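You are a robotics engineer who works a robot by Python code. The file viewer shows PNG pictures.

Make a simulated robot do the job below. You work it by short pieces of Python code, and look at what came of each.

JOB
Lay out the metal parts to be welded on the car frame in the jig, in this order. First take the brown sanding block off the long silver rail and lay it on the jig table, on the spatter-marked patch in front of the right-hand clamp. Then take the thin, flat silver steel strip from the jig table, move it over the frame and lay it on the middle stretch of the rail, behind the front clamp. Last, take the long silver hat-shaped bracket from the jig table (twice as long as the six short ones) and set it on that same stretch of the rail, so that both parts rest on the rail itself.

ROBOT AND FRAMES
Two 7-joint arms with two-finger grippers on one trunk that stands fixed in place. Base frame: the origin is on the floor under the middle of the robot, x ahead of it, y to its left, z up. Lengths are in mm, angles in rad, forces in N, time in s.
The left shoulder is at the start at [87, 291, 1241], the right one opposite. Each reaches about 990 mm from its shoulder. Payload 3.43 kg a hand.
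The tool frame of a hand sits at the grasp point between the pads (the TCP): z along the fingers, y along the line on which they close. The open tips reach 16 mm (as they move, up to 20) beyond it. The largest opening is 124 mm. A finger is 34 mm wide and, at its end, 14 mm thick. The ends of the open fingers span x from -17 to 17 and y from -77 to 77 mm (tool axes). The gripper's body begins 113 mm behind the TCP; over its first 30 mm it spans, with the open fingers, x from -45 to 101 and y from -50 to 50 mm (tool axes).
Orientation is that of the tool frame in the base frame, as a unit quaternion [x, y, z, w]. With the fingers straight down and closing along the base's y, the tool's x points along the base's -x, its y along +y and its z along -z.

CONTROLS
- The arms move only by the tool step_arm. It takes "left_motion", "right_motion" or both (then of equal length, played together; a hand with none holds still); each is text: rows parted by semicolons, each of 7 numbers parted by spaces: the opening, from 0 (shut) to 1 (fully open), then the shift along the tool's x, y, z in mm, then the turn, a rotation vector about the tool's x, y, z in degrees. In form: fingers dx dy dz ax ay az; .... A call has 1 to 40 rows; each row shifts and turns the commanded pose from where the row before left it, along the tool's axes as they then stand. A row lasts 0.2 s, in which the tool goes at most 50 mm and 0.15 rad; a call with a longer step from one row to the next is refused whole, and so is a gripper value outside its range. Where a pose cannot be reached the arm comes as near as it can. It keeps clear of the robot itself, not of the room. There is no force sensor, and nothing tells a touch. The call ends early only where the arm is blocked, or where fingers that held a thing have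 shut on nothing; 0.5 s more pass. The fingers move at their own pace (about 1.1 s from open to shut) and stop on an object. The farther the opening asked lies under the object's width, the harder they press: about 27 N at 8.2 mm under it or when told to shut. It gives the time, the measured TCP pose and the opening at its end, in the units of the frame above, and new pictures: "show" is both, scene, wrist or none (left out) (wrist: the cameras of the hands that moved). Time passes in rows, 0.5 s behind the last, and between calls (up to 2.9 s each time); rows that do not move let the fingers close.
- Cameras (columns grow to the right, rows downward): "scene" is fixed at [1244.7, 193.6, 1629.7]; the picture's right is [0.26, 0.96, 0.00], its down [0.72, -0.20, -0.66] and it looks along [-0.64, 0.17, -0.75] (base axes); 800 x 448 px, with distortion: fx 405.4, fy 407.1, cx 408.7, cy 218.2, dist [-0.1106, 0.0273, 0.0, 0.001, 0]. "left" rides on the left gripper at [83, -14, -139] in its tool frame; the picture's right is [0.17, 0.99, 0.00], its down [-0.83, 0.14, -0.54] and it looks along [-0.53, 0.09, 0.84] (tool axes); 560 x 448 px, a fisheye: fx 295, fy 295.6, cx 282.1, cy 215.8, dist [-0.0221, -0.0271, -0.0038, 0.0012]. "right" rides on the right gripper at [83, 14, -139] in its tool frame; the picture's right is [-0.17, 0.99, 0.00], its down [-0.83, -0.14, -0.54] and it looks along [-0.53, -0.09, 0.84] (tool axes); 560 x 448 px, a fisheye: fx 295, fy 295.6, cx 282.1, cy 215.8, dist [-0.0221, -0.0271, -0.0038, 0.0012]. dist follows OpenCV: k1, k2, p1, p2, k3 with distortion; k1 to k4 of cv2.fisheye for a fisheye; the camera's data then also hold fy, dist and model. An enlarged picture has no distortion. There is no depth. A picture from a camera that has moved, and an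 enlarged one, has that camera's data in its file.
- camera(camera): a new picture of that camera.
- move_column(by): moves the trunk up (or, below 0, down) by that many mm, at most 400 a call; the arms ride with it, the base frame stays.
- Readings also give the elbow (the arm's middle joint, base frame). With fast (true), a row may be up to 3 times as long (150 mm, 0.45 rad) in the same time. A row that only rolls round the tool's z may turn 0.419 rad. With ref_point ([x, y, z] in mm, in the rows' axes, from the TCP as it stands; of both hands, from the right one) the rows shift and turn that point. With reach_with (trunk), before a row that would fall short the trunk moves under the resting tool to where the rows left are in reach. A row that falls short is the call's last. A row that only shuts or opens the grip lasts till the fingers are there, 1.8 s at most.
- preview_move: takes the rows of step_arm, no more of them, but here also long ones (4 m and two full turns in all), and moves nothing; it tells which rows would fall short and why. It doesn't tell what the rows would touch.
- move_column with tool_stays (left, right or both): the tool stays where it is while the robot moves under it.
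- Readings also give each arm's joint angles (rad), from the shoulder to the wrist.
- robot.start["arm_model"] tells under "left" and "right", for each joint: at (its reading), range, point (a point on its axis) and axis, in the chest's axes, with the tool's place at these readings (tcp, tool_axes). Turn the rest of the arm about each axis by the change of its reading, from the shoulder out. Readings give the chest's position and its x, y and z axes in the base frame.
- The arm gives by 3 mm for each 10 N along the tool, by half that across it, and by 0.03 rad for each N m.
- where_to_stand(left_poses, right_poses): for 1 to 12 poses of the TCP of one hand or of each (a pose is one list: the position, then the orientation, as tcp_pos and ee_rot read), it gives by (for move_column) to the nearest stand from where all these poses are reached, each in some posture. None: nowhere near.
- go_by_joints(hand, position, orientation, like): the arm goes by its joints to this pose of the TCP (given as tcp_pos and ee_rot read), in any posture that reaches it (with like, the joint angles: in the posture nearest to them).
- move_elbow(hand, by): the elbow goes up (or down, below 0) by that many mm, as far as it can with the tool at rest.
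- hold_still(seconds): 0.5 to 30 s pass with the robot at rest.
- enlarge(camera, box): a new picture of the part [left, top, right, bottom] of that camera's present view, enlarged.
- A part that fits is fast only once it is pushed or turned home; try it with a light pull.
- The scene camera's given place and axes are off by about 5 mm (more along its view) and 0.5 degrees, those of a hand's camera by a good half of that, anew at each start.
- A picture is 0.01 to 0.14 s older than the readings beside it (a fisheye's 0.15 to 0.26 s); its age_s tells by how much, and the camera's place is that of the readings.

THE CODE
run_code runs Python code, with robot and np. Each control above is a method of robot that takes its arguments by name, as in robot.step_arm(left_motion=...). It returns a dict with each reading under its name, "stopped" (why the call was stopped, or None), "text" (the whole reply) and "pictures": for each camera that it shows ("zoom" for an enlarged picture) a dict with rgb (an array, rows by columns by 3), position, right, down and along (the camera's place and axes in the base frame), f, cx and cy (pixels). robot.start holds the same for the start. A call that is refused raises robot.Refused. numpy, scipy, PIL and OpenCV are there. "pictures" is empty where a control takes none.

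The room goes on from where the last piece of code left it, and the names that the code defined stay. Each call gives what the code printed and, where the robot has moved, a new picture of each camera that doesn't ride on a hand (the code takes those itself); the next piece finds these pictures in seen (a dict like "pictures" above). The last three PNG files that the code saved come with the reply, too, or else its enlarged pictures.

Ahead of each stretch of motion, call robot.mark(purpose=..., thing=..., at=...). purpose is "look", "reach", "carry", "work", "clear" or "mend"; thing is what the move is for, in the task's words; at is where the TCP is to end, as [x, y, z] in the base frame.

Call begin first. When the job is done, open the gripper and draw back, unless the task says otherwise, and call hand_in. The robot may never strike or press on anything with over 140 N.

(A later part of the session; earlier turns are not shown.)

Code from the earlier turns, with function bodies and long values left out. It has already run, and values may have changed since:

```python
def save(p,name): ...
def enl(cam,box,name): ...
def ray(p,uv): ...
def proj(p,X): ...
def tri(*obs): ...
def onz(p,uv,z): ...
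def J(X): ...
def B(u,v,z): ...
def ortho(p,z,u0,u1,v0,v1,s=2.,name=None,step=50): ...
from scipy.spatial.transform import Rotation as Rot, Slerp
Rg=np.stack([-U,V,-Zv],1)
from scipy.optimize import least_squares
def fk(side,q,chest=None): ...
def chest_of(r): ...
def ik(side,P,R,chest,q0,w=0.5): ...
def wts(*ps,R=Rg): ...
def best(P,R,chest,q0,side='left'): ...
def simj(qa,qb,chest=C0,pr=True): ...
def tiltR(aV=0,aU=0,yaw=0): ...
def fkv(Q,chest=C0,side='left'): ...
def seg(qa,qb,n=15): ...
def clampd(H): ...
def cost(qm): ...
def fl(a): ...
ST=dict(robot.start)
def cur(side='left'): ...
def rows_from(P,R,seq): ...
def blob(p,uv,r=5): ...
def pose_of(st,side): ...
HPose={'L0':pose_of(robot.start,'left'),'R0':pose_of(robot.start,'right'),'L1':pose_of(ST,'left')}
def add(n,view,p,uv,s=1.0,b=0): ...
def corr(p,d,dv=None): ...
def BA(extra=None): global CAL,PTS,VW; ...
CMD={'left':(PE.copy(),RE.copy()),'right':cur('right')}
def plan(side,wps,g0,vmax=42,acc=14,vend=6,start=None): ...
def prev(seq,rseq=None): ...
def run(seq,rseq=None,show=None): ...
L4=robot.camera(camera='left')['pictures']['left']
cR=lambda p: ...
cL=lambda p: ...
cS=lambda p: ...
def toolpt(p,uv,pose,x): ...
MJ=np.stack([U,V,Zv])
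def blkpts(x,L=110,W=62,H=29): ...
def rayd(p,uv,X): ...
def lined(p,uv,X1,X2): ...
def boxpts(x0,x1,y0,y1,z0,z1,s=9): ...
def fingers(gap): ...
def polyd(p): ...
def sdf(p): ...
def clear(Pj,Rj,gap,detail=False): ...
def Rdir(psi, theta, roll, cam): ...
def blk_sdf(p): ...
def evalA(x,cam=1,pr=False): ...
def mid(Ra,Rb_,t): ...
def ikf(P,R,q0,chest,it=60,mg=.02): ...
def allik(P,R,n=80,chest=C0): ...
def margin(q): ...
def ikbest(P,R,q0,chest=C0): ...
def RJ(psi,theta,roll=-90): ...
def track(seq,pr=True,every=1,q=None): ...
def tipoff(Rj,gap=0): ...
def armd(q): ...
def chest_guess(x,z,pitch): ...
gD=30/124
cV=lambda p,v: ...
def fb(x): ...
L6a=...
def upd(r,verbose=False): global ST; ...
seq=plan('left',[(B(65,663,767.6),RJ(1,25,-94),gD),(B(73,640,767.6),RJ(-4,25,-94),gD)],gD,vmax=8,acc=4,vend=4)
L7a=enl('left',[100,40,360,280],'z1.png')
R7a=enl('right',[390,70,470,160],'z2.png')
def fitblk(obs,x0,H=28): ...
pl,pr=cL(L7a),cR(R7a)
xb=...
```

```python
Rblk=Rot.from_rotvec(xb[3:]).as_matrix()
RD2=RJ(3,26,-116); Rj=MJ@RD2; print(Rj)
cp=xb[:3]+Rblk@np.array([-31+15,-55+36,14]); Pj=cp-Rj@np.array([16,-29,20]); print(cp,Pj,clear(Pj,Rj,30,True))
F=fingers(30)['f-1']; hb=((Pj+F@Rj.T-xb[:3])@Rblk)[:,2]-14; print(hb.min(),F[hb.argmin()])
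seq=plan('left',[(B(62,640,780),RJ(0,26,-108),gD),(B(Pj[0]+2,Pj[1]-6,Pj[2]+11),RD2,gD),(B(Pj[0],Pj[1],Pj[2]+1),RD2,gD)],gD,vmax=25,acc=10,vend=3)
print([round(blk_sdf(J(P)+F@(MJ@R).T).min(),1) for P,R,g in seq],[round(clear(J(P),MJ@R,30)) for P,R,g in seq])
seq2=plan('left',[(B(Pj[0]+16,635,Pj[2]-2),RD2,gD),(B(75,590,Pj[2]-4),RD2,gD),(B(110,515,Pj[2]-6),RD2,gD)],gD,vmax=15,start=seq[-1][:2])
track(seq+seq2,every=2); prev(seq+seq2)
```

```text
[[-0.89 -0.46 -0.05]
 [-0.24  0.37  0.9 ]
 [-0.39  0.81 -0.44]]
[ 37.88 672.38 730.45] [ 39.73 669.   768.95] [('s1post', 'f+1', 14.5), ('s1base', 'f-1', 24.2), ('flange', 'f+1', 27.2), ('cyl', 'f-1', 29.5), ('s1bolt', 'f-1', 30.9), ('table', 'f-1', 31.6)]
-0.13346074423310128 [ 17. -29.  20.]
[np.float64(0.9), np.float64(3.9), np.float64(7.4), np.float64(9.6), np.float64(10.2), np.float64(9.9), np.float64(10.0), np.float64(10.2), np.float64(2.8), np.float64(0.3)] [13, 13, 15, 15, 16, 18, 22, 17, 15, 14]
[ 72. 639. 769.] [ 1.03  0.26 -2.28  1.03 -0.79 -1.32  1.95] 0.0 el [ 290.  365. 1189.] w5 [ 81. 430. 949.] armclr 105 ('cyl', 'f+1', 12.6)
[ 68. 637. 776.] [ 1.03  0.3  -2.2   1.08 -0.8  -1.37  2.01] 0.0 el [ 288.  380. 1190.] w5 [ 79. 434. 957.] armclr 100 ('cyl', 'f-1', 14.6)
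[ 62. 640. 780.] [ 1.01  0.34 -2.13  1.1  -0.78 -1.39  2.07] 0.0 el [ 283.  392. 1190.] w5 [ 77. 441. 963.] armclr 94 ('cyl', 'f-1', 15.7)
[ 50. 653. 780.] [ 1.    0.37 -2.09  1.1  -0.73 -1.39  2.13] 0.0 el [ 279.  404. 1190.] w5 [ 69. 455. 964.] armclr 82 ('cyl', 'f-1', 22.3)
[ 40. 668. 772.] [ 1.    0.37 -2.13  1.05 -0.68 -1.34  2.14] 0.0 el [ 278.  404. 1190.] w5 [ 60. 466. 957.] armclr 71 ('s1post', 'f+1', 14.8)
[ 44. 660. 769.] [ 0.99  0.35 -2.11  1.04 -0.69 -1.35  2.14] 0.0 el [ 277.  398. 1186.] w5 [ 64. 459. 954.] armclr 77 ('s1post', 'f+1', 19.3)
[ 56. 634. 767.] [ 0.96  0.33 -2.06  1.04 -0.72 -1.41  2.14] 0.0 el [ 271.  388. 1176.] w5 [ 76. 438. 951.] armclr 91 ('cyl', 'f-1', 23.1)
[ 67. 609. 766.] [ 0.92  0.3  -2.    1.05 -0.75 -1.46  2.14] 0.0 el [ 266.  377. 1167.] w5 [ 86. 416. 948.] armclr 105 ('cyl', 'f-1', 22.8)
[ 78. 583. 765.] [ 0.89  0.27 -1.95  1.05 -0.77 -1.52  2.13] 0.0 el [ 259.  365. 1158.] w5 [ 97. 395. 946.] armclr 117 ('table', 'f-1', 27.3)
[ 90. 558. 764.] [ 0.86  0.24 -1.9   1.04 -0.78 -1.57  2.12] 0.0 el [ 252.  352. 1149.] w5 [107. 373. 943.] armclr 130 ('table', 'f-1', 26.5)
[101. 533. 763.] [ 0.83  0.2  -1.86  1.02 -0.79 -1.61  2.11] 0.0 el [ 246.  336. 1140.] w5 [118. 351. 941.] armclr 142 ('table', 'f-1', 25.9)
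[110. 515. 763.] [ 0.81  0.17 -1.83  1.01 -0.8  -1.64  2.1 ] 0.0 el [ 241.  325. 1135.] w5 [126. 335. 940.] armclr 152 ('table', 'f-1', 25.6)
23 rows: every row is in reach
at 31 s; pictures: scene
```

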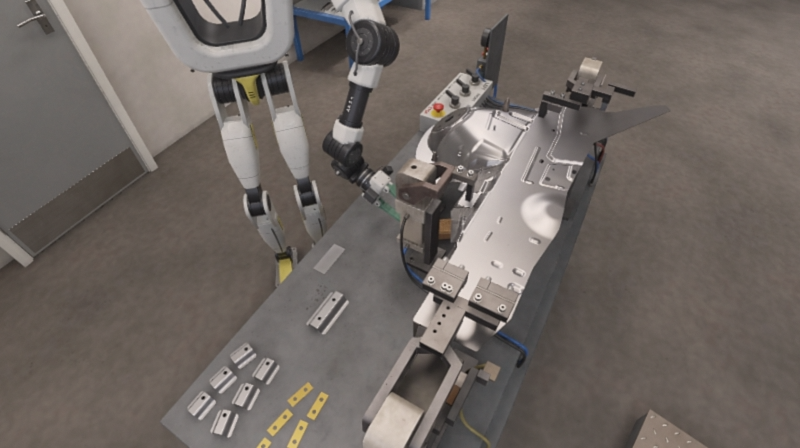

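```python
seq=plan('left',[(B(63,640,781),RJ(0,26,-108),gD),(B(44,664,781),RD2,gD),(B(42,671,768.5),RD2,gD)],gD,vmax=25,acc=10,vend=3)
r=run(seq)
L7a=enl('left',[140,60,360,280],'z1.png')
R7a=enl('right',[390,70,470,160],'z2.png')
```

```text
t 33.4 jig [ 42.5  669.98 768.4 ] gap 30.1 q [ 1.    0.35 -2.14  1.02 -0.66 -1.31  2.14] chest [-12.8, 0.6, 1444.2] []
stopped None err(jig) [ 0.5  -1.02 -0.1 ] rot err deg [ 0.21  0.05 -0.32]
z1.png (560, 560, 3) {'position': [356.4, 381.1, 786.5], 'right': [-0.1955, 0.6575, 0.7276], 'down': [0.3295, -0.6548, 0.6802], 'along': [0.9237, 0.3728, -0.0886], 'f': 618.3, 'cx': 371.9, 'cy': 408.5, 'age_s': 0.243}
z2.png (560, 560, 3) {'position': [315.6, 58.1, 1537.6], 'right': [0.1628, 0.9865, 0.0188], 'down': [0.7693, -0.1388, 0.6237], 'along': [0.6178, -0.0871, -0.7815], 'f': 1181.1, 'cx': -460.6, 'cy': 793.8, 'age_s': 0.207}
at 33 s; pictures: scene, z1.png, z2.png
```

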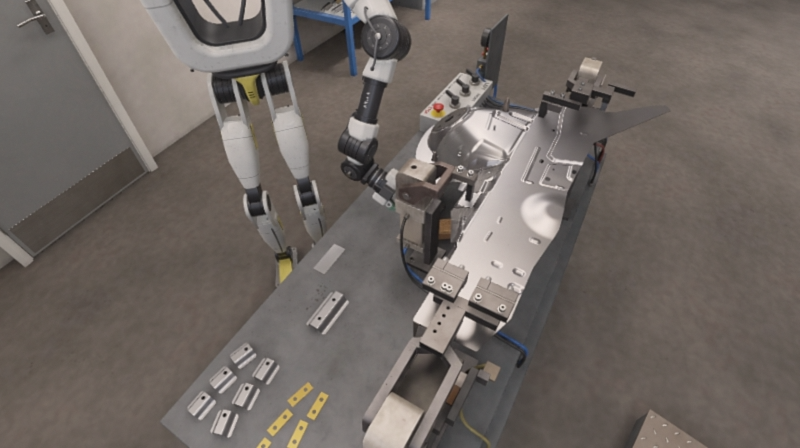

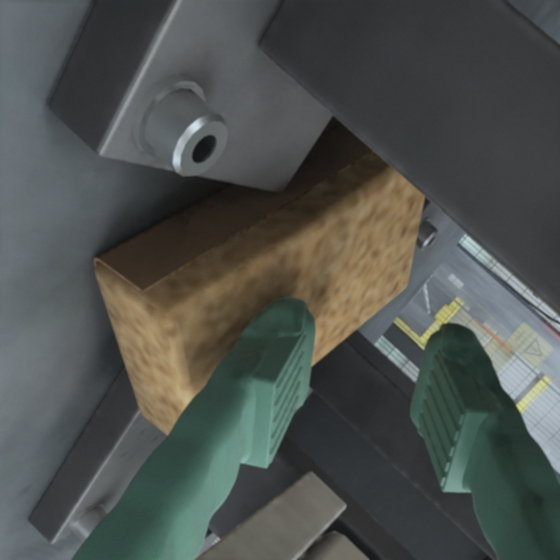

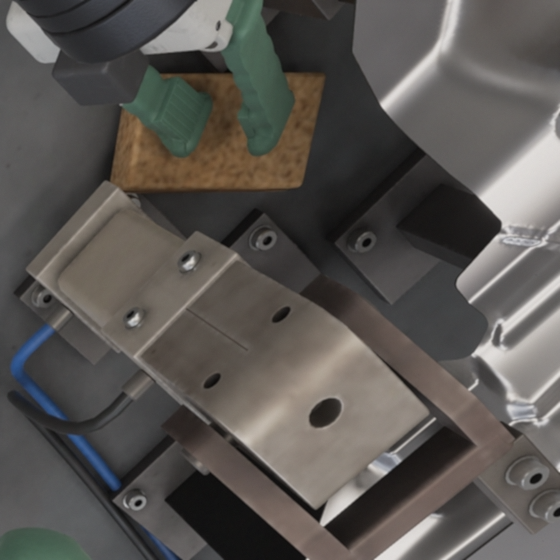

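```python
seq=[(B(42,671,764),RD2,gD)]
seq+=plan('left',[(B(56,648,763.5),RD2,gD),(B(67,626,763),RD2,gD)],gD,vmax=9,acc=4,vend=5,start=seq[-1][:2])
r=run(seq)
L7a=enl('left',[140,60,360,280],'z1.png')
R7a=enl('right',[380,70,460,160],'z2.png')
```

```text
t 35.5 jig [ 66.26 628.12 766.7 ] gap 27.8 q [ 0.95  0.29 -2.05  1.   -0.74 -1.41  2.16] chest [-13.0, 0.2, 1443.9] []
stopped None err(jig) [-0.74  2.12  3.7 ] rot err deg [-0.24 -0.12 -0.39]
z1.png (560, 560, 3) {'position': [341.5, 333.7, 784.5], 'right': [-0.2002, 0.6535, 0.7299], 'down': [0.3244, -0.6588, 0.6788], 'along': [0.9245, 0.3727, -0.0801], 'f': 618.3, 'cx': 371.9, 'cy': 408.5, 'age_s': 0.221}
z2.png (560, 560, 3) {'position': [314.2, 57.6, 1536.4], 'right': [0.1648, 0.9862, 0.0198], 'down': [0.7695, -0.1412, 0.6229], 'along': [0.617, -0.0874, -0.7821], 'f': 1238.3, 'cx': -430.6, 'cy': 806.9, 'age_s': 0.184}
at 36 s; pictures: scene, z1.png, z2.png
```

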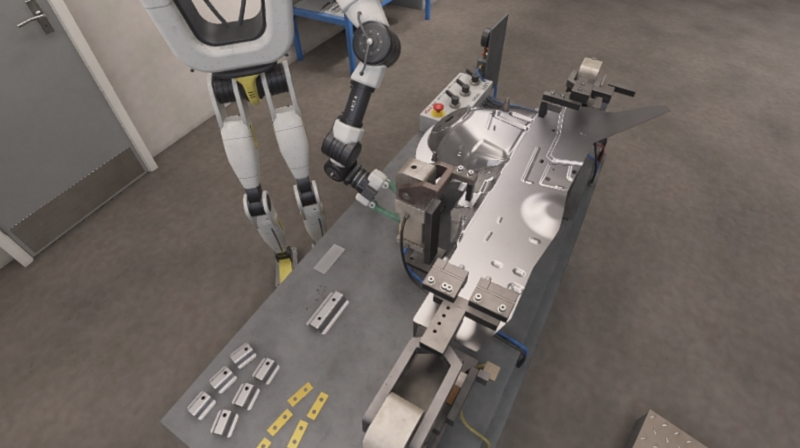

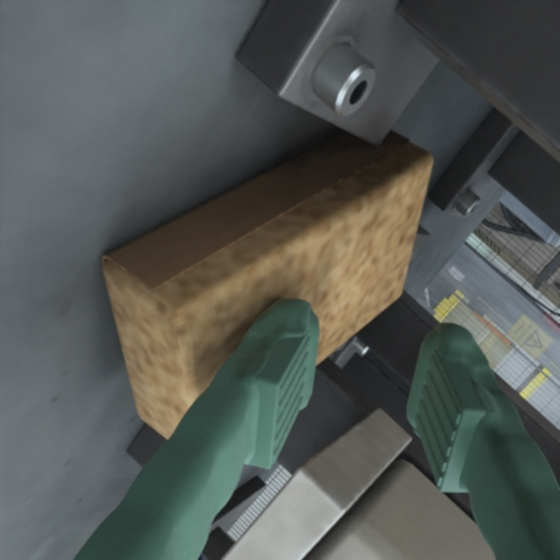

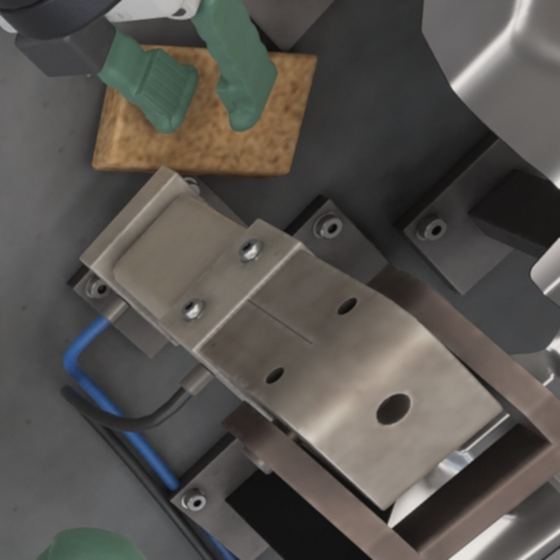

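```python
seq=plan('left',[(B(80,598,760.5),RD2,gD),(B(98,560,759.3),RD2,gD),(B(120,520,759.3),RD2,gD)],gD,vmax=14,acc=5,vend=5)
robot.mark(purpose='mend',thing='brown sanding block',at=fl(B(120,520,760)))
if prev(seq):
    r=run(seq)
    L7a=enl('left',[140,60,360,280],'z1.png')
    R7a=enl('right',[350,50,460,160],'z2.png')
    S7a=enl('scene',[320,170,420,270],'z3.png')
```

```text
11 rows: every row is in reach
t 38.2 jig [120.7  519.94 763.9 ] gap 27.8 q [ 0.82  0.13 -1.86  0.95 -0.8  -1.6   2.12] chest [-13.3, -0.8, 1445.8] []
stopped None err(jig) [ 0.7  -0.06  4.6 ] rot err deg [-0.28 -0.07 -0.49]
z1.png (560, 560, 3) {'position': [305.1, 220.2, 778.9], 'right': [-0.2005, 0.654, 0.7294], 'down': [0.326, -0.6575, 0.6793], 'along': [0.9239, 0.374, -0.0814], 'f': 618.3, 'cx': 371.9, 'cy': 408.5, 'age_s': 0.231}
z2.png (560, 560, 3) {'position': [313.9, 57.5, 1536.8], 'right': [0.1648, 0.9862, 0.0199], 'down': [0.7689, -0.1411, 0.6236], 'along': [0.6178, -0.0874, -0.7814], 'f': 939.9, 'cx': -223.6, 'cy': 735.7, 'age_s': 0.194}
z3.png (448, 800, 3) {'position': [1244.7, 193.6, 1629.7], 'right': [0.2643, 0.9645, 0.0], 'down': [0.723, -0.1981, -0.6618], 'along': [-0.6383, 0.1749, -0.7497], 'f': 1809.5, 'cx': 574.1, 'cy': 215.8, 'age_s': 0.017}
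at 38 s; pictures: scene, z1.png, z2.png, z3.png
```

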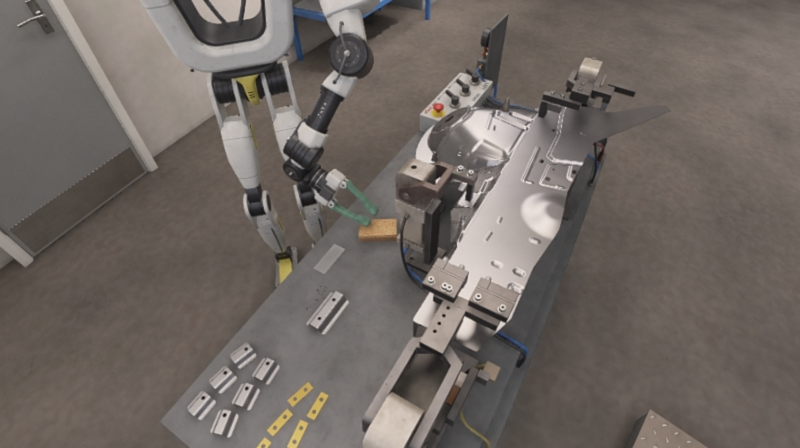

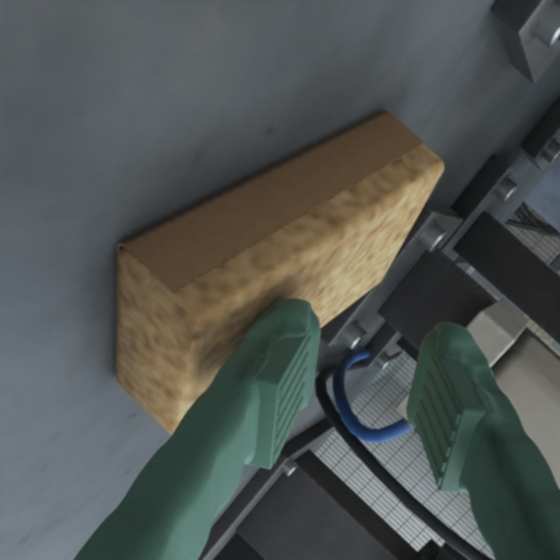

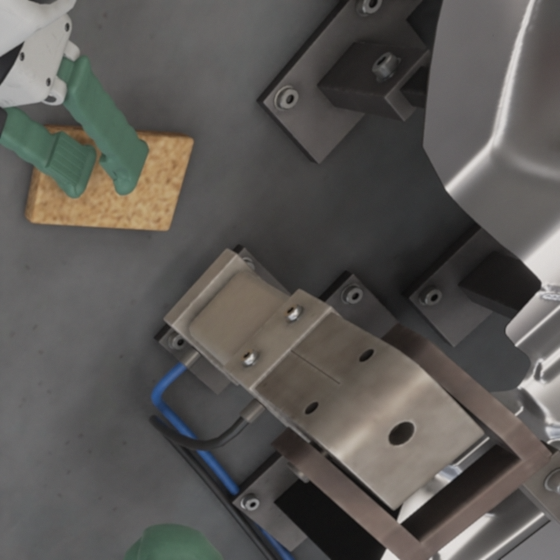

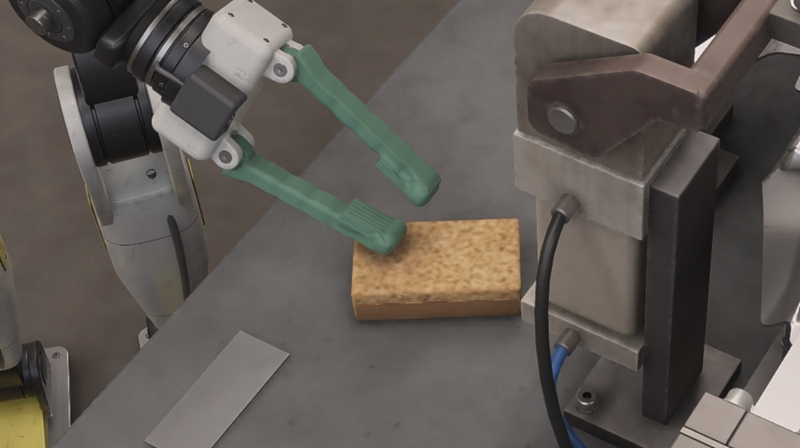

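```python
pl,pr,ps=cL(L7a),cR(R7a),cS(S7a)
xb=fitblk([(pl,(-1,-1,-1),(118,243)),(pl,(-1,1,-1),(388,110)),(pl,(-1,1,1),(446,164)),(pl,(1,-1,-1),(116,378)),(pr,(-1,1,1),(194,137)),(pr,(1,1,1),(168,231)),(ps,(-1,1,1),(518,218)),(ps,(1,1,-1),(521,314)),(ps,(1,-1,-1),(356,321)),(ps,(1,-1,1),(351,294))],np.array([115,548,713,0,0,.55]))
Rblk=Rot.from_rotvec(xb[3:]).as_matrix(); hd=np.degrees(np.arctan2(-Rblk[0,1],Rblk[1,1])); print('heading',hd)
for theta in (90,82,75):
    for cam in (1,-1):
        Rj=Rdir(hd,theta,0,cam); print(theta,cam,clear(np.r_[xb[:2],724],Rj,90,True)[:4])
```

```text
[121.18 551.15 712.41  -0.01   0.02   0.56] res 2.7320555498946177
(-1, -1, 1) [124.22 488.34 727.51]
(1, -1, 1) [176.78 521.2  726.31]
(-1, 1, 1) [ 65.9  581.6  726.51]
(1, 1, 1) [118.46 614.46 725.3 ]
(-1, -1, -1) [123.89 487.84 699.52]
(1, -1, -1) [176.46 520.7  698.32]
(-1, 1, -1) [ 65.57 581.1  698.51]
(1, 1, -1) [118.14 613.96 697.31]
heading 32.02011222076498
90 1 [('table', 'f-1', 5.5), ('cyl', 'brk', 21.7), ('cbolts', 'brk', 22.4), ('carm', 'brk', 28.1)]
90 -1 [('table', 'f-1', 5.5), ('cyl', 'wrist', 28.1), ('cbolts', 'body', 28.9), ('carm', 'wrist', 42.1)]
82 1 [('table', 'f-1', 3.3), ('cbolts', 'brk', 22.9), ('cyl', 'cam', 27.4), ('carm', 'cam', 38.7)]
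82 -1 [('table', 'f-1', 3.3), ('cbolts', 'body', 48.3), ('cyl', 'f-1', 49.3), ('cable', 'f-1', 51.0)]
75 1 [('table', 'f-1', 1.8), ('cbolts', 'cam', 29.5), ('cyl', 'cam', 31.7), ('cable', 'f+1', 49.4)]
75 -1 [('table', 'f-1', 1.8), ('cable', 'f-1', 49.4), ('cyl', 'f-1', 51.7), ('cbolts', 'dbox', 64.6)]
at 38 s; pictures: none, as the robot has not moved
```

```python
RG2=RJ(hd,90,0); Pg=B(xb[0],xb[1],726.5)
P0_,R0_=CMD['left']
seq=plan('left',[(P0_+B(0,-4,22),mid(R0_,RG2,.03),gD),(B(128,505,812),mid(R0_,RG2,.35),.45),(B(128,520,812),mid(R0_,RG2,.75),.65),(B(xb[0]+3,xb[1]-8,790),RG2,.72)],gD,vmax=46,acc=14)
track(seq,every=2); ok=prev(seq)
print(min(clear(J(P),MJ@R,g*124) for P,R,g in seq),[round(blk_sdf(J(P)+np.concatenate(list(fingers(g*124).values()))@(MJ@R).T).min()) for P,R,g in seq])
```

```text
[120. 518. 770.] [ 0.82  0.16 -1.83  1.01 -0.84 -1.62  2.11] 0.0 el [ 246.  322. 1143.] w5 [135. 339. 949.] armclr 157 ('table', 'f-1', 32.7)
[123. 511. 797.] [ 0.86  0.28 -1.76  1.26 -0.99 -1.64  2.05] 0.0 el [ 253.  365. 1156.] w5 [125. 350. 991.] armclr 140 ('table', 'f-1', 58.0)
[127. 506. 810.] [ 0.97  0.36 -1.84  1.46 -1.1  -1.47  1.98] 0.0 el [ 277.  396. 1189.] w5 [ 117.  365. 1035.] armclr 144 ('table', 'f-1', 67.6)
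[128. 506. 812.] [ 1.19  0.38 -2.11  1.59 -0.96 -1.17  1.85] 0.0 el [ 319.  408. 1250.] w5 [ 105.  386. 1071.] armclr 168 ('table', 'f-1', 69.0)
[128. 510. 812.] [ 1.36  0.41 -2.31  1.66 -0.73 -0.89  1.58] 0.0 el [ 342.  420. 1303.] w5 [  92.  424. 1099.] armclr 164 ('table', 'f-1', 71.4)
[128. 518. 812.] [ 1.47  0.43 -2.38  1.63 -0.61 -0.6   1.3 ] 0.0 el [ 350.  431. 1337.] w5 [  91.  467. 1120.] armclr 135 ('cyl', 'f+1', 66.5)
[127. 529. 806.] [ 1.51  0.42 -2.43  1.51 -0.58 -0.28  1.05] 0.0 el [ 355.  429. 1351.] w5 [ 103.  507. 1127.] armclr 105 ('flange', 'cam', 57.4)
[125. 539. 794.] [ 1.5   0.38 -2.46  1.37 -0.58 -0.05  0.89] 0.0 el [ 359.  415. 1347.] w5 [ 117.  532. 1119.] armclr 81 ('cyl', 'brk', 36.4)
[124. 543. 790.] [ 1.49  0.36 -2.47  1.3  -0.58  0.03  0.83] 0.0 el [ 361.  407. 1344.] w5 [ 123.  541. 1115.] armclr 72 ('cyl', 'brk', 23.6)
17 rows: every row is in reach
23.55723203494765 [4, 19, 29, 35, 38, 40, 40, 42, 43, 46, 50, 53, 52, 49, 47, 46, 45]
at 38 s; pictures: scene
```

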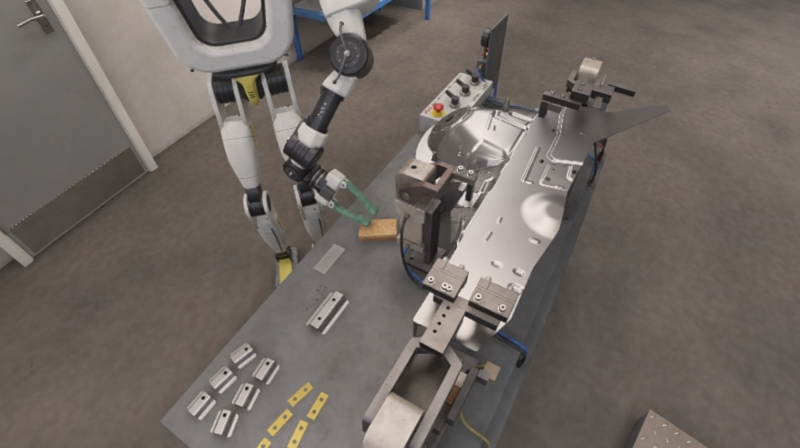

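```python
seq=plan('left',[(P0_+B(0,-3,20),mid(R0_,RG2,.03),gD),(B(126,508,798),mid(R0_,RG2,.35),.45),(B(126,522,795),mid(R0_,RG2,.75),.65),(B(xb[0]+3,xb[1]-8,775),RG2,.72)],gD,vmax=46,acc=14)
robot.mark(purpose='mend',thing='brown sanding block',at=fl(Pg))
if prev(seq):
    r=run(seq)
    r=upd(robot.move_column(by=-190,tool_stays='left')); print(J(cur()[0]-CMD['left'][0]),ST['right_tcp_pos'],ST['right_ee_rot'],ST['left_elbow'])
    CMD['right']=cur('right')
    L9=robot.camera(camera='left')['pictures']['left']; HPose['L9']=cur(); save(L9,'l1.png')
    L9a=enl('left',[180,50,400,280],'z1.png')
    ortho(cL(L9a),726.5,40,200,470,630,4,'o1.png',step=20);
```

```text
17 rows: every row is in reach
t 42.2 jig [123.74 540.94 774.8 ] gap 88.5 q [ 1.33  0.45 -2.14  1.22 -0.78 -0.09  0.61] chest [-12.3, 0.4, 1444.3] []
stopped None err(jig) [-0.43 -2.21 -0.2 ] rot err deg [-0.02 -0.16 -0.07]
t 45.7 jig [123.74 540.65 775.3 ] gap 88.5 q [ 2.01  0.77 -1.92  1.98 -1.21 -0.23  0.95] chest [70.3, 0.2, 1251.0] []
[-0.43 -2.5   0.3 ] [413.2, 43.2, 1217.9] [0.0, 0.998, 0.0, 0.055] [381.0, 537.5, 1201.4]
z1.png (560, 560, 3) {'position': [476.6, 380.3, 914.6], 'right': [0.9982, -0.0587, 0.0023], 'down': [-0.0507, -0.8395, 0.541], 'along': [-0.0298, -0.5401, -0.841], 'f': 607.0, 'cx': 257.3, 'cy': 417.2, 'age_s': 0.238}
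at 46 s; pictures: scene, l1.png, z1.png, o1.png
```

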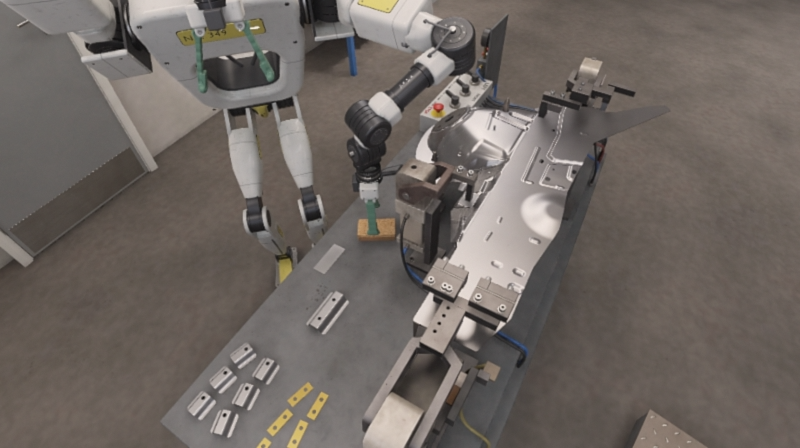

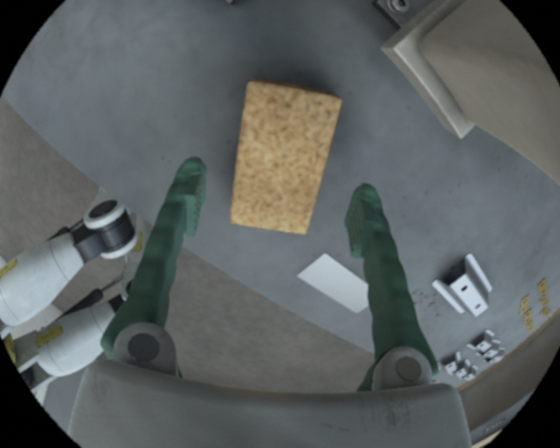

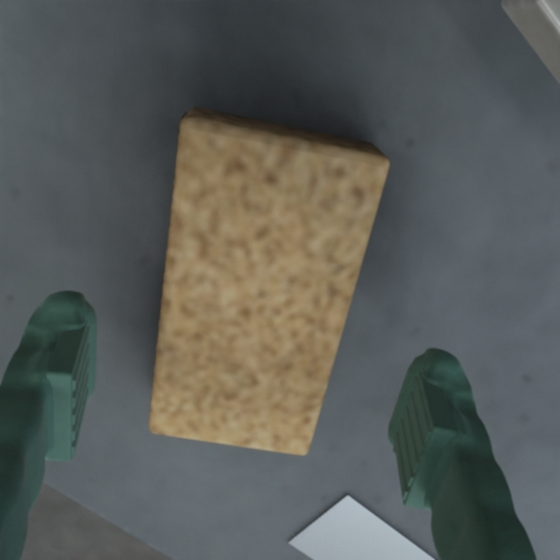

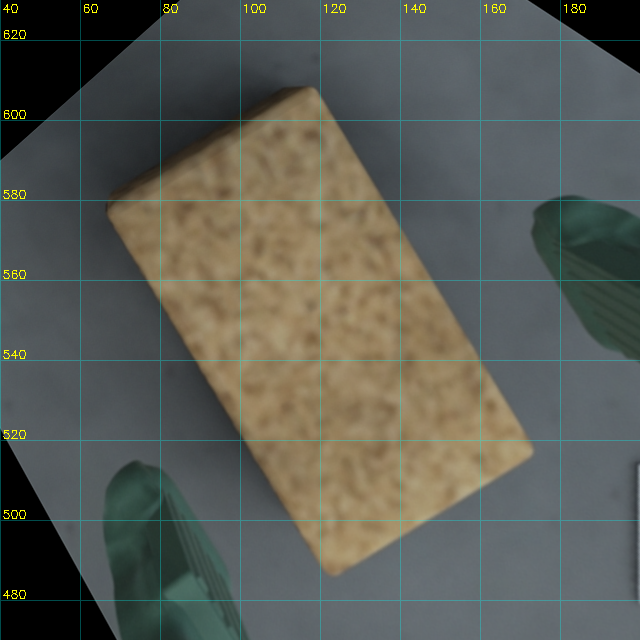

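```python
RG2=RJ(31.2,90,0); Pg=B(120.8,549.3,725.5)
seq=plan('left',[(B(121.2,548.5,752),RG2,.70),(Pg,RG2,.64)],.72,vmax=20,acc=10,vend=5)
r=run(seq+[(Pg,RG2,0)])
L9b=enl('left',[170,80,410,300],'z1.png')
S9=enl('scene',[340,190,420,260],'z2.png')
```

```text
t 48.1 jig [121.62 547.16 724.6 ] gap 62.1 q [ 1.91  0.75 -1.94  1.87 -1.13 -0.28  0.84] chest [70.4, 0.2, 1250.9] []
stopped None err(jig) [ 0.82 -2.14 -0.9 ] rot err deg [ 0.16 -0.02  0.17]
z1.png (560, 560, 3) {'position': [481.0, 384.7, 864.0], 'right': [0.9973, -0.0746, -0.0025], 'down': [-0.0615, -0.84, 0.5391], 'along': [-0.0423, -0.5375, -0.8422], 'f': 589.1, 'cx': 258.5, 'cy': 346.3, 'age_s': 0.222}
z2.png (448, 800, 3) {'position': [1244.7, 193.6, 1629.7], 'right': [0.2643, 0.9645, 0.0], 'down': [0.723, -0.1981, -0.6618], 'along': [-0.6383, 0.1749, -0.7497], 'f': 2592.9, 'cx': 584.3, 'cy': 180.1, 'age_s': 0.042}
at 48 s; pictures: scene, z1.png, z2.png
```

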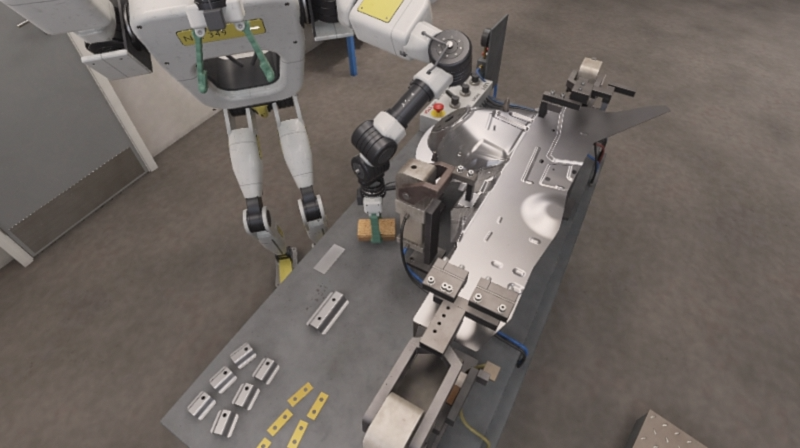

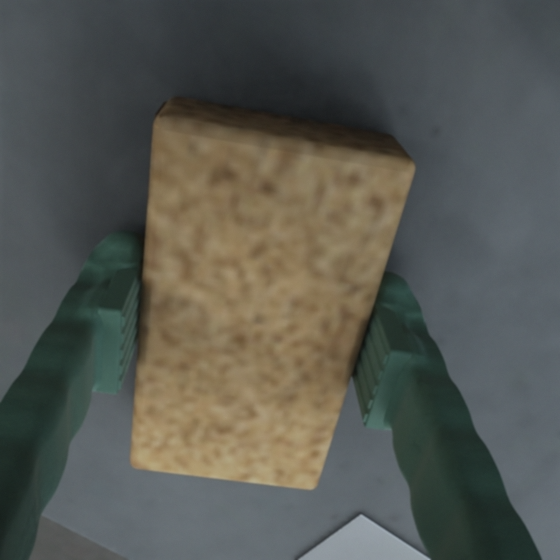

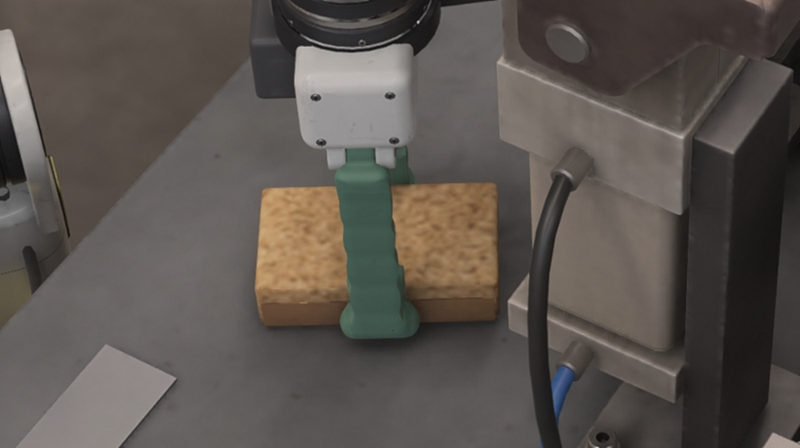

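```python
seq=plan('left',[(B(124,543,745),mid(RG2,Rg,.03),0),(B(175,520,760),mid(RG2,Rg,.4),0),(B(290,510,760),mid(RG2,Rg,.92),0),(B(381,506,748),Rg,0)],0,vmax=28,acc=8,vend=5)
track(seq,every=2)
robot.mark(purpose='carry',thing='brown sanding block',at=fl(B(381,505,725)))
if prev(seq) and min(clear(J(P),MJ@R,62) for P,R,g in seq[2:])>15:
    r=run(seq)
    L10=robot.camera(camera='left')['pictures']['left']; HPose['L10']=cur(); save(L10,'l1.png')
    L10b=enl('left',[170,80,410,300],'z1.png')
    S10=enl('scene',[280,240,370,345],'z2.png')
```

```text
[121. 548. 731.] [ 1.92  0.76 -1.93  1.89 -1.14 -0.28  0.86] 0.0 el [ 380.  534. 1173.] w5 [ 128.  569. 1054.] armclr 13 ('table', 'f-1', 12.9)
[132. 537. 751.] [ 1.95  0.74 -1.91  1.93 -1.19 -0.27  1.02] 0.0 el [ 387.  527. 1180.] w5 [ 140.  556. 1074.] armclr 33 ('cbolts', 'brk', 27.8)
[153. 527. 758.] [ 1.95  0.68 -1.88  1.91 -1.22 -0.25  1.22] 0.0 el [ 400.  510. 1180.] w5 [ 161.  546. 1081.] armclr 44 ('cbolts', 'brk', 36.1)
[177. 519. 760.] [ 1.94  0.62 -1.85  1.87 -1.25 -0.24  1.41] 0.0 el [ 412.  490. 1176.] w5 [ 185.  537. 1083.] armclr 51 ('table', 'f-1', 41.5)
[203. 514. 760.] [ 1.93  0.56 -1.83  1.8  -1.26 -0.23  1.57] 0.0 el [ 424.  468. 1172.] w5 [ 211.  530. 1083.] armclr 54 ('table', 'f-1', 41.5)
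[233. 512. 760.] [ 1.93  0.49 -1.8   1.71 -1.28 -0.21  1.72] 0.0 el [ 434.  444. 1168.] w5 [ 240.  527. 1084.] armclr 57 ('table', 'f-1', 41.5)
[276. 511. 760.] [ 1.92  0.39 -1.77  1.56 -1.29 -0.17  1.84] 0.0 el [ 448.  407. 1164.] w5 [ 281.  524. 1084.] armclr 62 ('table', 'f-1', 41.5)
[330. 508. 756.] [ 1.92  0.25 -1.77  1.34 -1.29 -0.13  1.85] 0.0 el [ 460.  355. 1161.] w5 [ 333.  518. 1081.] armclr 74 ('table', 'f-1', 37.9)
[366. 507. 750.] [ 1.91  0.14 -1.78  1.15 -1.28 -0.09  1.8 ] 0.0 el [ 464.  314. 1158.] w5 [ 368.  513. 1075.] armclr 87 ('table', 'f-1', 31.9)
[381. 506. 748.] [ 1.91  0.09 -1.79  1.07 -1.27 -0.06  1.77] 0.0 el [ 464.  295. 1157.] w5 [ 382.  511. 1073.] armclr 95 ('table', 'f-1', 29.5)
19 rows: every row is in reach
t 52.4 jig [380.14 506.01 748.3 ] gap 62.1 q [ 1.94  0.09 -1.85  1.08 -1.23 -0.01  1.8 ] chest [69.1, -0.3, 1251.4] []
stopped None err(jig) [-0.86  0.01  0.3 ] rot err deg [ 0.11 -0.04  0.28]
z1.png (560, 560, 3) {'position': [558.2, 136.8, 886.9], 'right': [0.5829, 0.8125, -0.0041], 'down': [0.6845, -0.4883, 0.5412], 'along': [0.4377, -0.3183, -0.8408], 'f': 589.1, 'cx': 258.5, 'cy': 346.3, 'age_s': 0.228}
z2.png (448, 800, 3) {'position': [1244.7, 193.6, 1629.7], 'right': [0.2643, 0.9645, 0.0], 'down': [0.723, -0.1981, -0.6618], 'along': [-0.6383, 0.1749, -0.7497], 'f': 1691.9, 'cx': 755.7, 'cy': -91.0, 'age_s': 0.048}
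at 52 s; pictures: scene, l1.png, z1.png, z2.png
```

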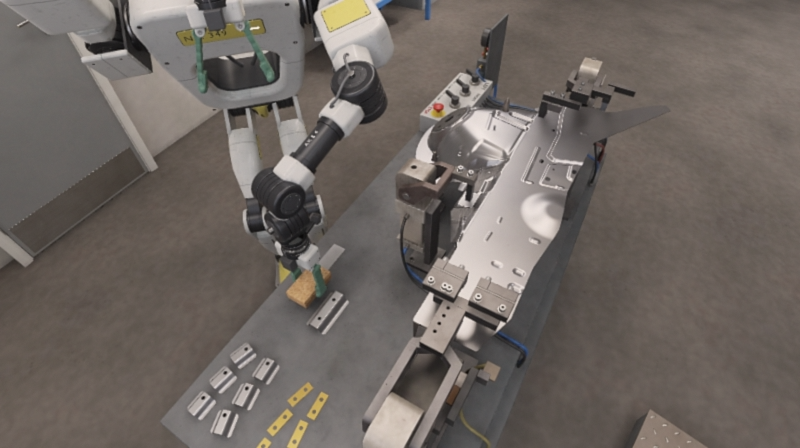

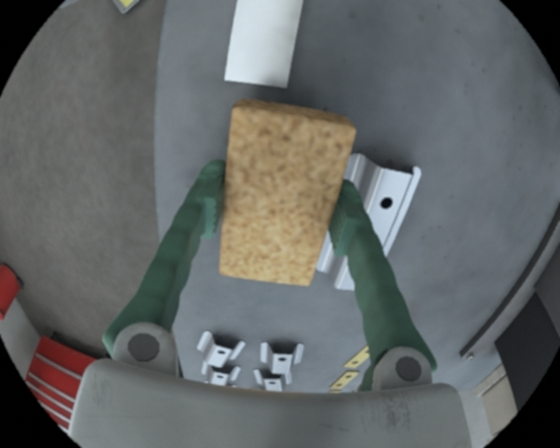

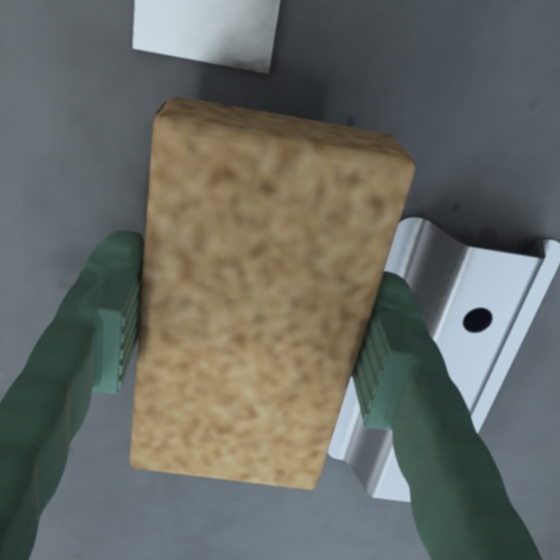

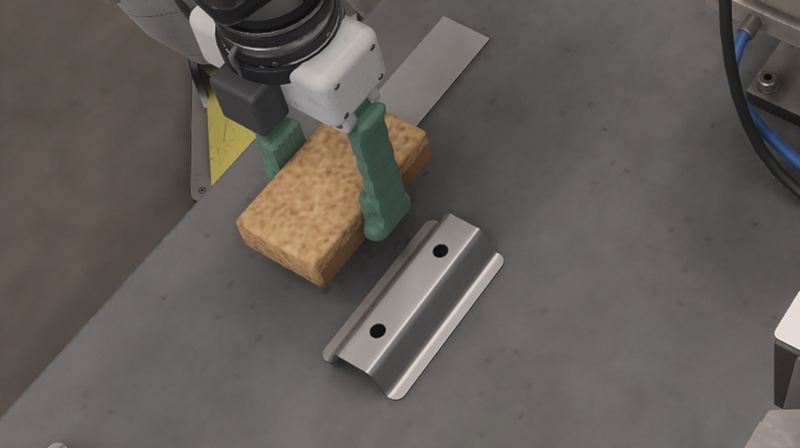

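```python
p=cL(L10b)
for n,uv,z in [('strip',(133,48),700.3),('strip',(269,72),700.3),('hole',(478,320),719.5),('flange',(398,225),700.5),('flange',(329,450),700.5),('top',(469,247),719.5),('top',(540,259),719.5),('top',(374,497),719.5),('blk',(153,118),750),('blk',(416,163),750),('blk',(131,468),750),('blk',(315,490),750)]: print(n,J(onz(p,uv,z)))
L10c=enl('left',[205,0,325,100],'z1.png')
```

```text
strip [321.91 458.98 700.3 ]
strip [321.66 498.13 700.3 ]
hole [380.8  577.69 719.5 ]
flange [360.16 548.27 700.5 ]
flange [461.14 548.5  700.5 ]
top [356.92 565.76 719.5 ]
top [357.05 588.57 719.5 ]
top [465.98 566.3  719.5 ]
blk [328.56 472.89 750.  ]
blk [328.39 533.06 750.  ]
blk [435.7  473.33 750.  ]
blk [435.35 532.98 750.  ]
z1.png (560, 560, 3) {'position': [558.2, 136.8, 886.9], 'right': [0.5829, 0.8125, -0.0041], 'down': [0.6845, -0.4883, 0.5412], 'along': [0.4377, -0.3183, -0.8408], 'f': 1025.8, 'cx': 360.6, 'cy': 985.9, 'age_s': 0.228}
at 52 s; pictures: z1.png
```

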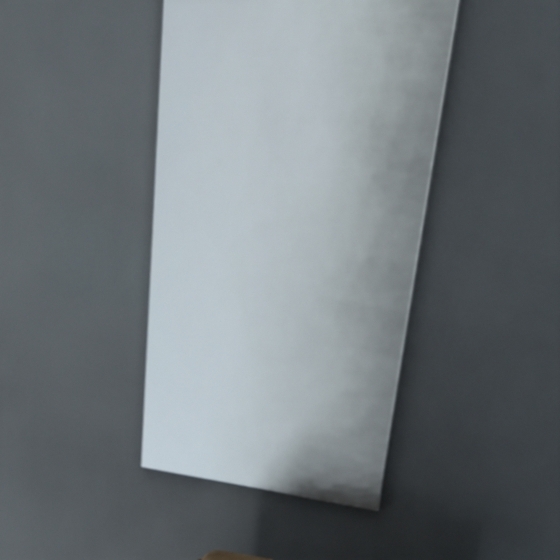

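```python
Pp=B(382,506.5,724.0)
seq=plan('left',[(Pp,Rg,0)],0,vmax=12,acc=8,vend=2.5)
r=run(seq)
err=J(cur()[0]-Pp)
if -0.2<err[2]<3:
    robot.mark(purpose='clear',thing='brown sanding block',at=fl(B(380,505,762)))
    go=70/124
    r=run([(Pp,Rg,go)])
    robot.mark(purpose='reach',thing='thin flat silver steel strip',at=fl(B(271,480.5,719)))
    seq=plan('left',[(B(381,506.3,752),Rg,go),(B(350,500,768),Rg,go),(B(295,485,762),Rg,.52),(B(271.5,480.5,735),Rg,54/124)],go,vmax=30,acc=12,vend=5)
    if prev(seq):
        r=run(seq)
        L11=robot.camera(camera='left')['pictures']['left']; HPose['L11']=cur(); save(L11,'l1.png')
        L11b=enl('left',[170,80,410,300],'z1.png')
        S11=enl('scene',[280,230,370,345],'z2.png')
```

```text
t 53.4 jig [380.92 504.24 724.1 ] gap 62.1 q [ 1.9   0.07 -1.87  1.02 -1.19 -0.02  1.77] chest [69.0, -0.3, 1251.5] []
stopped None err(jig) [-1.08 -2.26  0.1 ] rot err deg [ 0.11 -0.04  0.28]
t 54.2 jig [380.92 505.79 723.2 ] gap 69.7 q [ 1.9   0.07 -1.87  1.02 -1.19 -0.02  1.77] chest [69.0, -0.3, 1251.4] []
stopped None err(jig) [-1.08 -0.71 -0.8 ] rot err deg [0.04 0.11 0.28]
8 rows: every row is in reach
t 56.4 jig [270.4  478.29 733.4 ] gap 52.7 q [ 1.9   0.35 -1.84  1.59 -1.23 -0.21  2.02] chest [69.0, -0.3, 1251.8] []
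stopped None err(jig) [-1.1  -2.21 -1.6 ] rot err deg [0.09 0.21 0.03]
z1.png (560, 560, 3) {'position': [461.5, 196.8, 872.2], 'right': [0.5819, 0.8133, -0.001], 'down': [0.6862, -0.4902, 0.5373], 'along': [0.4365, -0.3134, -0.8433], 'f': 589.1, 'cx': 258.5, 'cy': 346.3, 'age_s': 0.235}
z2.png (448, 800, 3) {'position': [1244.7, 193.6, 1629.7], 'right': [0.2643, 0.9645, 0.0], 'down': [0.723, -0.1981, -0.6618], 'along': [-0.6383, 0.1749, -0.7497], 'f': 1547.1, 'cx': 725.3, 'cy': -44.8, 'age_s': 0.021}
at 56 s; pictures: scene, l1.png, z1.png, z2.png
```

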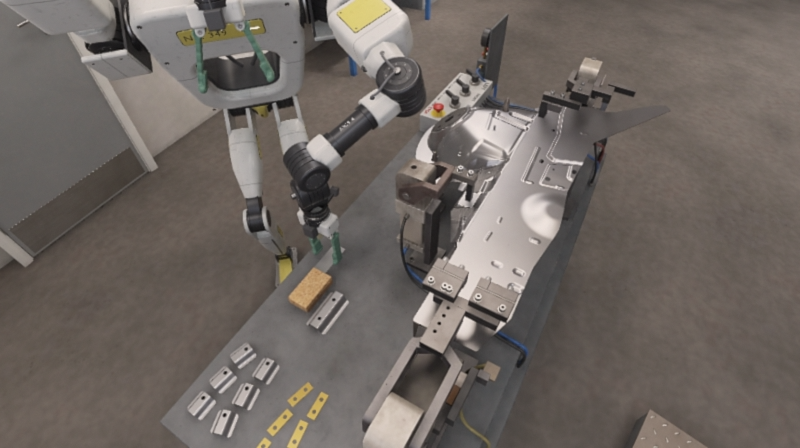

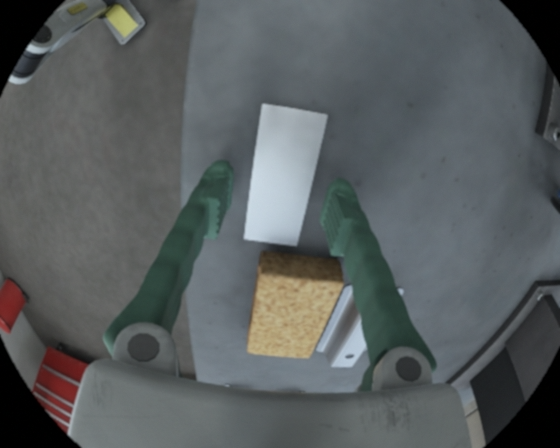

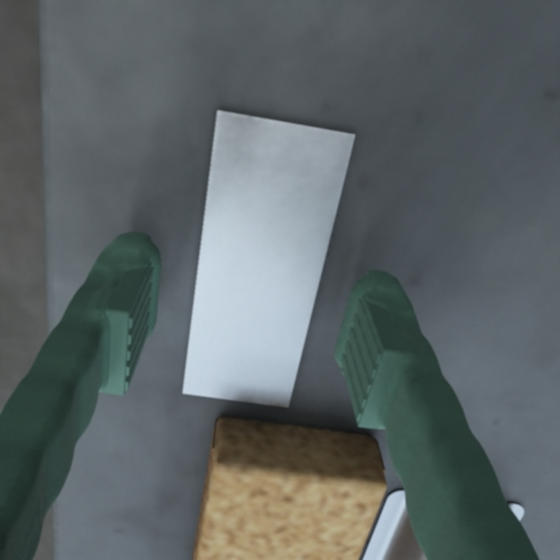

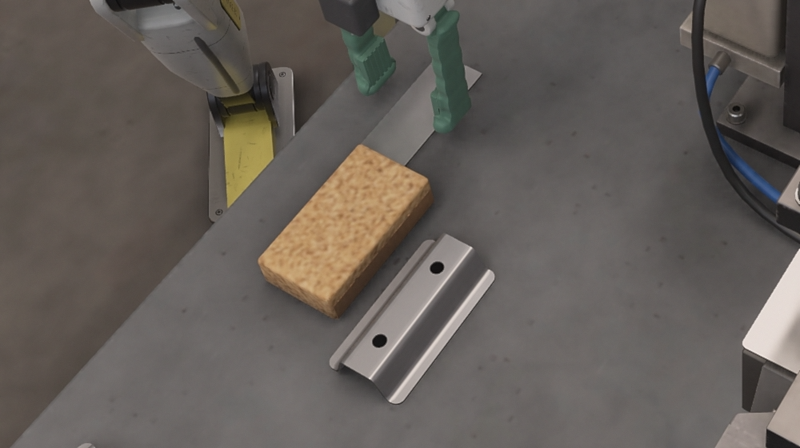

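```python
p=cL(L11b)
C=np.array([J(onz(p,uv,700.3)) for uv in [(217,110),(355,134),(288.5,407),(182,393.5)]]); print(C,C.mean(0),J(p['position']),J(L11b['position']))
Za=cS(robot.enlarge(camera='scene',box=[440,120,600,290])['pictures']['zoom'])
ortho(Za,976.5,-160,320,760,1040,2.8,'o1.png',step=20)
ortho(cV(L4,'L4'),976.5,-160,320,760,1040,2.8,'o2.png',step=20)
for u in (110,125,135,145,155):
    sq=[(B(271,480,719),Rg,0),(B(275,500,900),Rg,0),(B(265,600,1060),Rg,0),(B(u+30,780,1085),tiltR(0,5),0),(B(u,868,1035),tiltR(0,3),0),(B(u,872,996),Rg,0)]
    print(u,end=' '); prev(sq)
```

```text
[[219.83 459.7  700.3 ]
 [219.7  498.7  700.3 ]
 [318.   499.   700.3 ]
 [318.4  459.68 700.3 ]] [268.98 479.27 700.3 ] [186.58 466.14 871.87] [187.17 465.49 872.2 ]
110 6 rows: every row is in reach
125 6 rows: every row is in reach
135 6 rows: every row is in reach
145 6 rows: every row is in reach
155 6 rows: every row is in reach
at 56 s; pictures: scene, o1.png, o2.png
```

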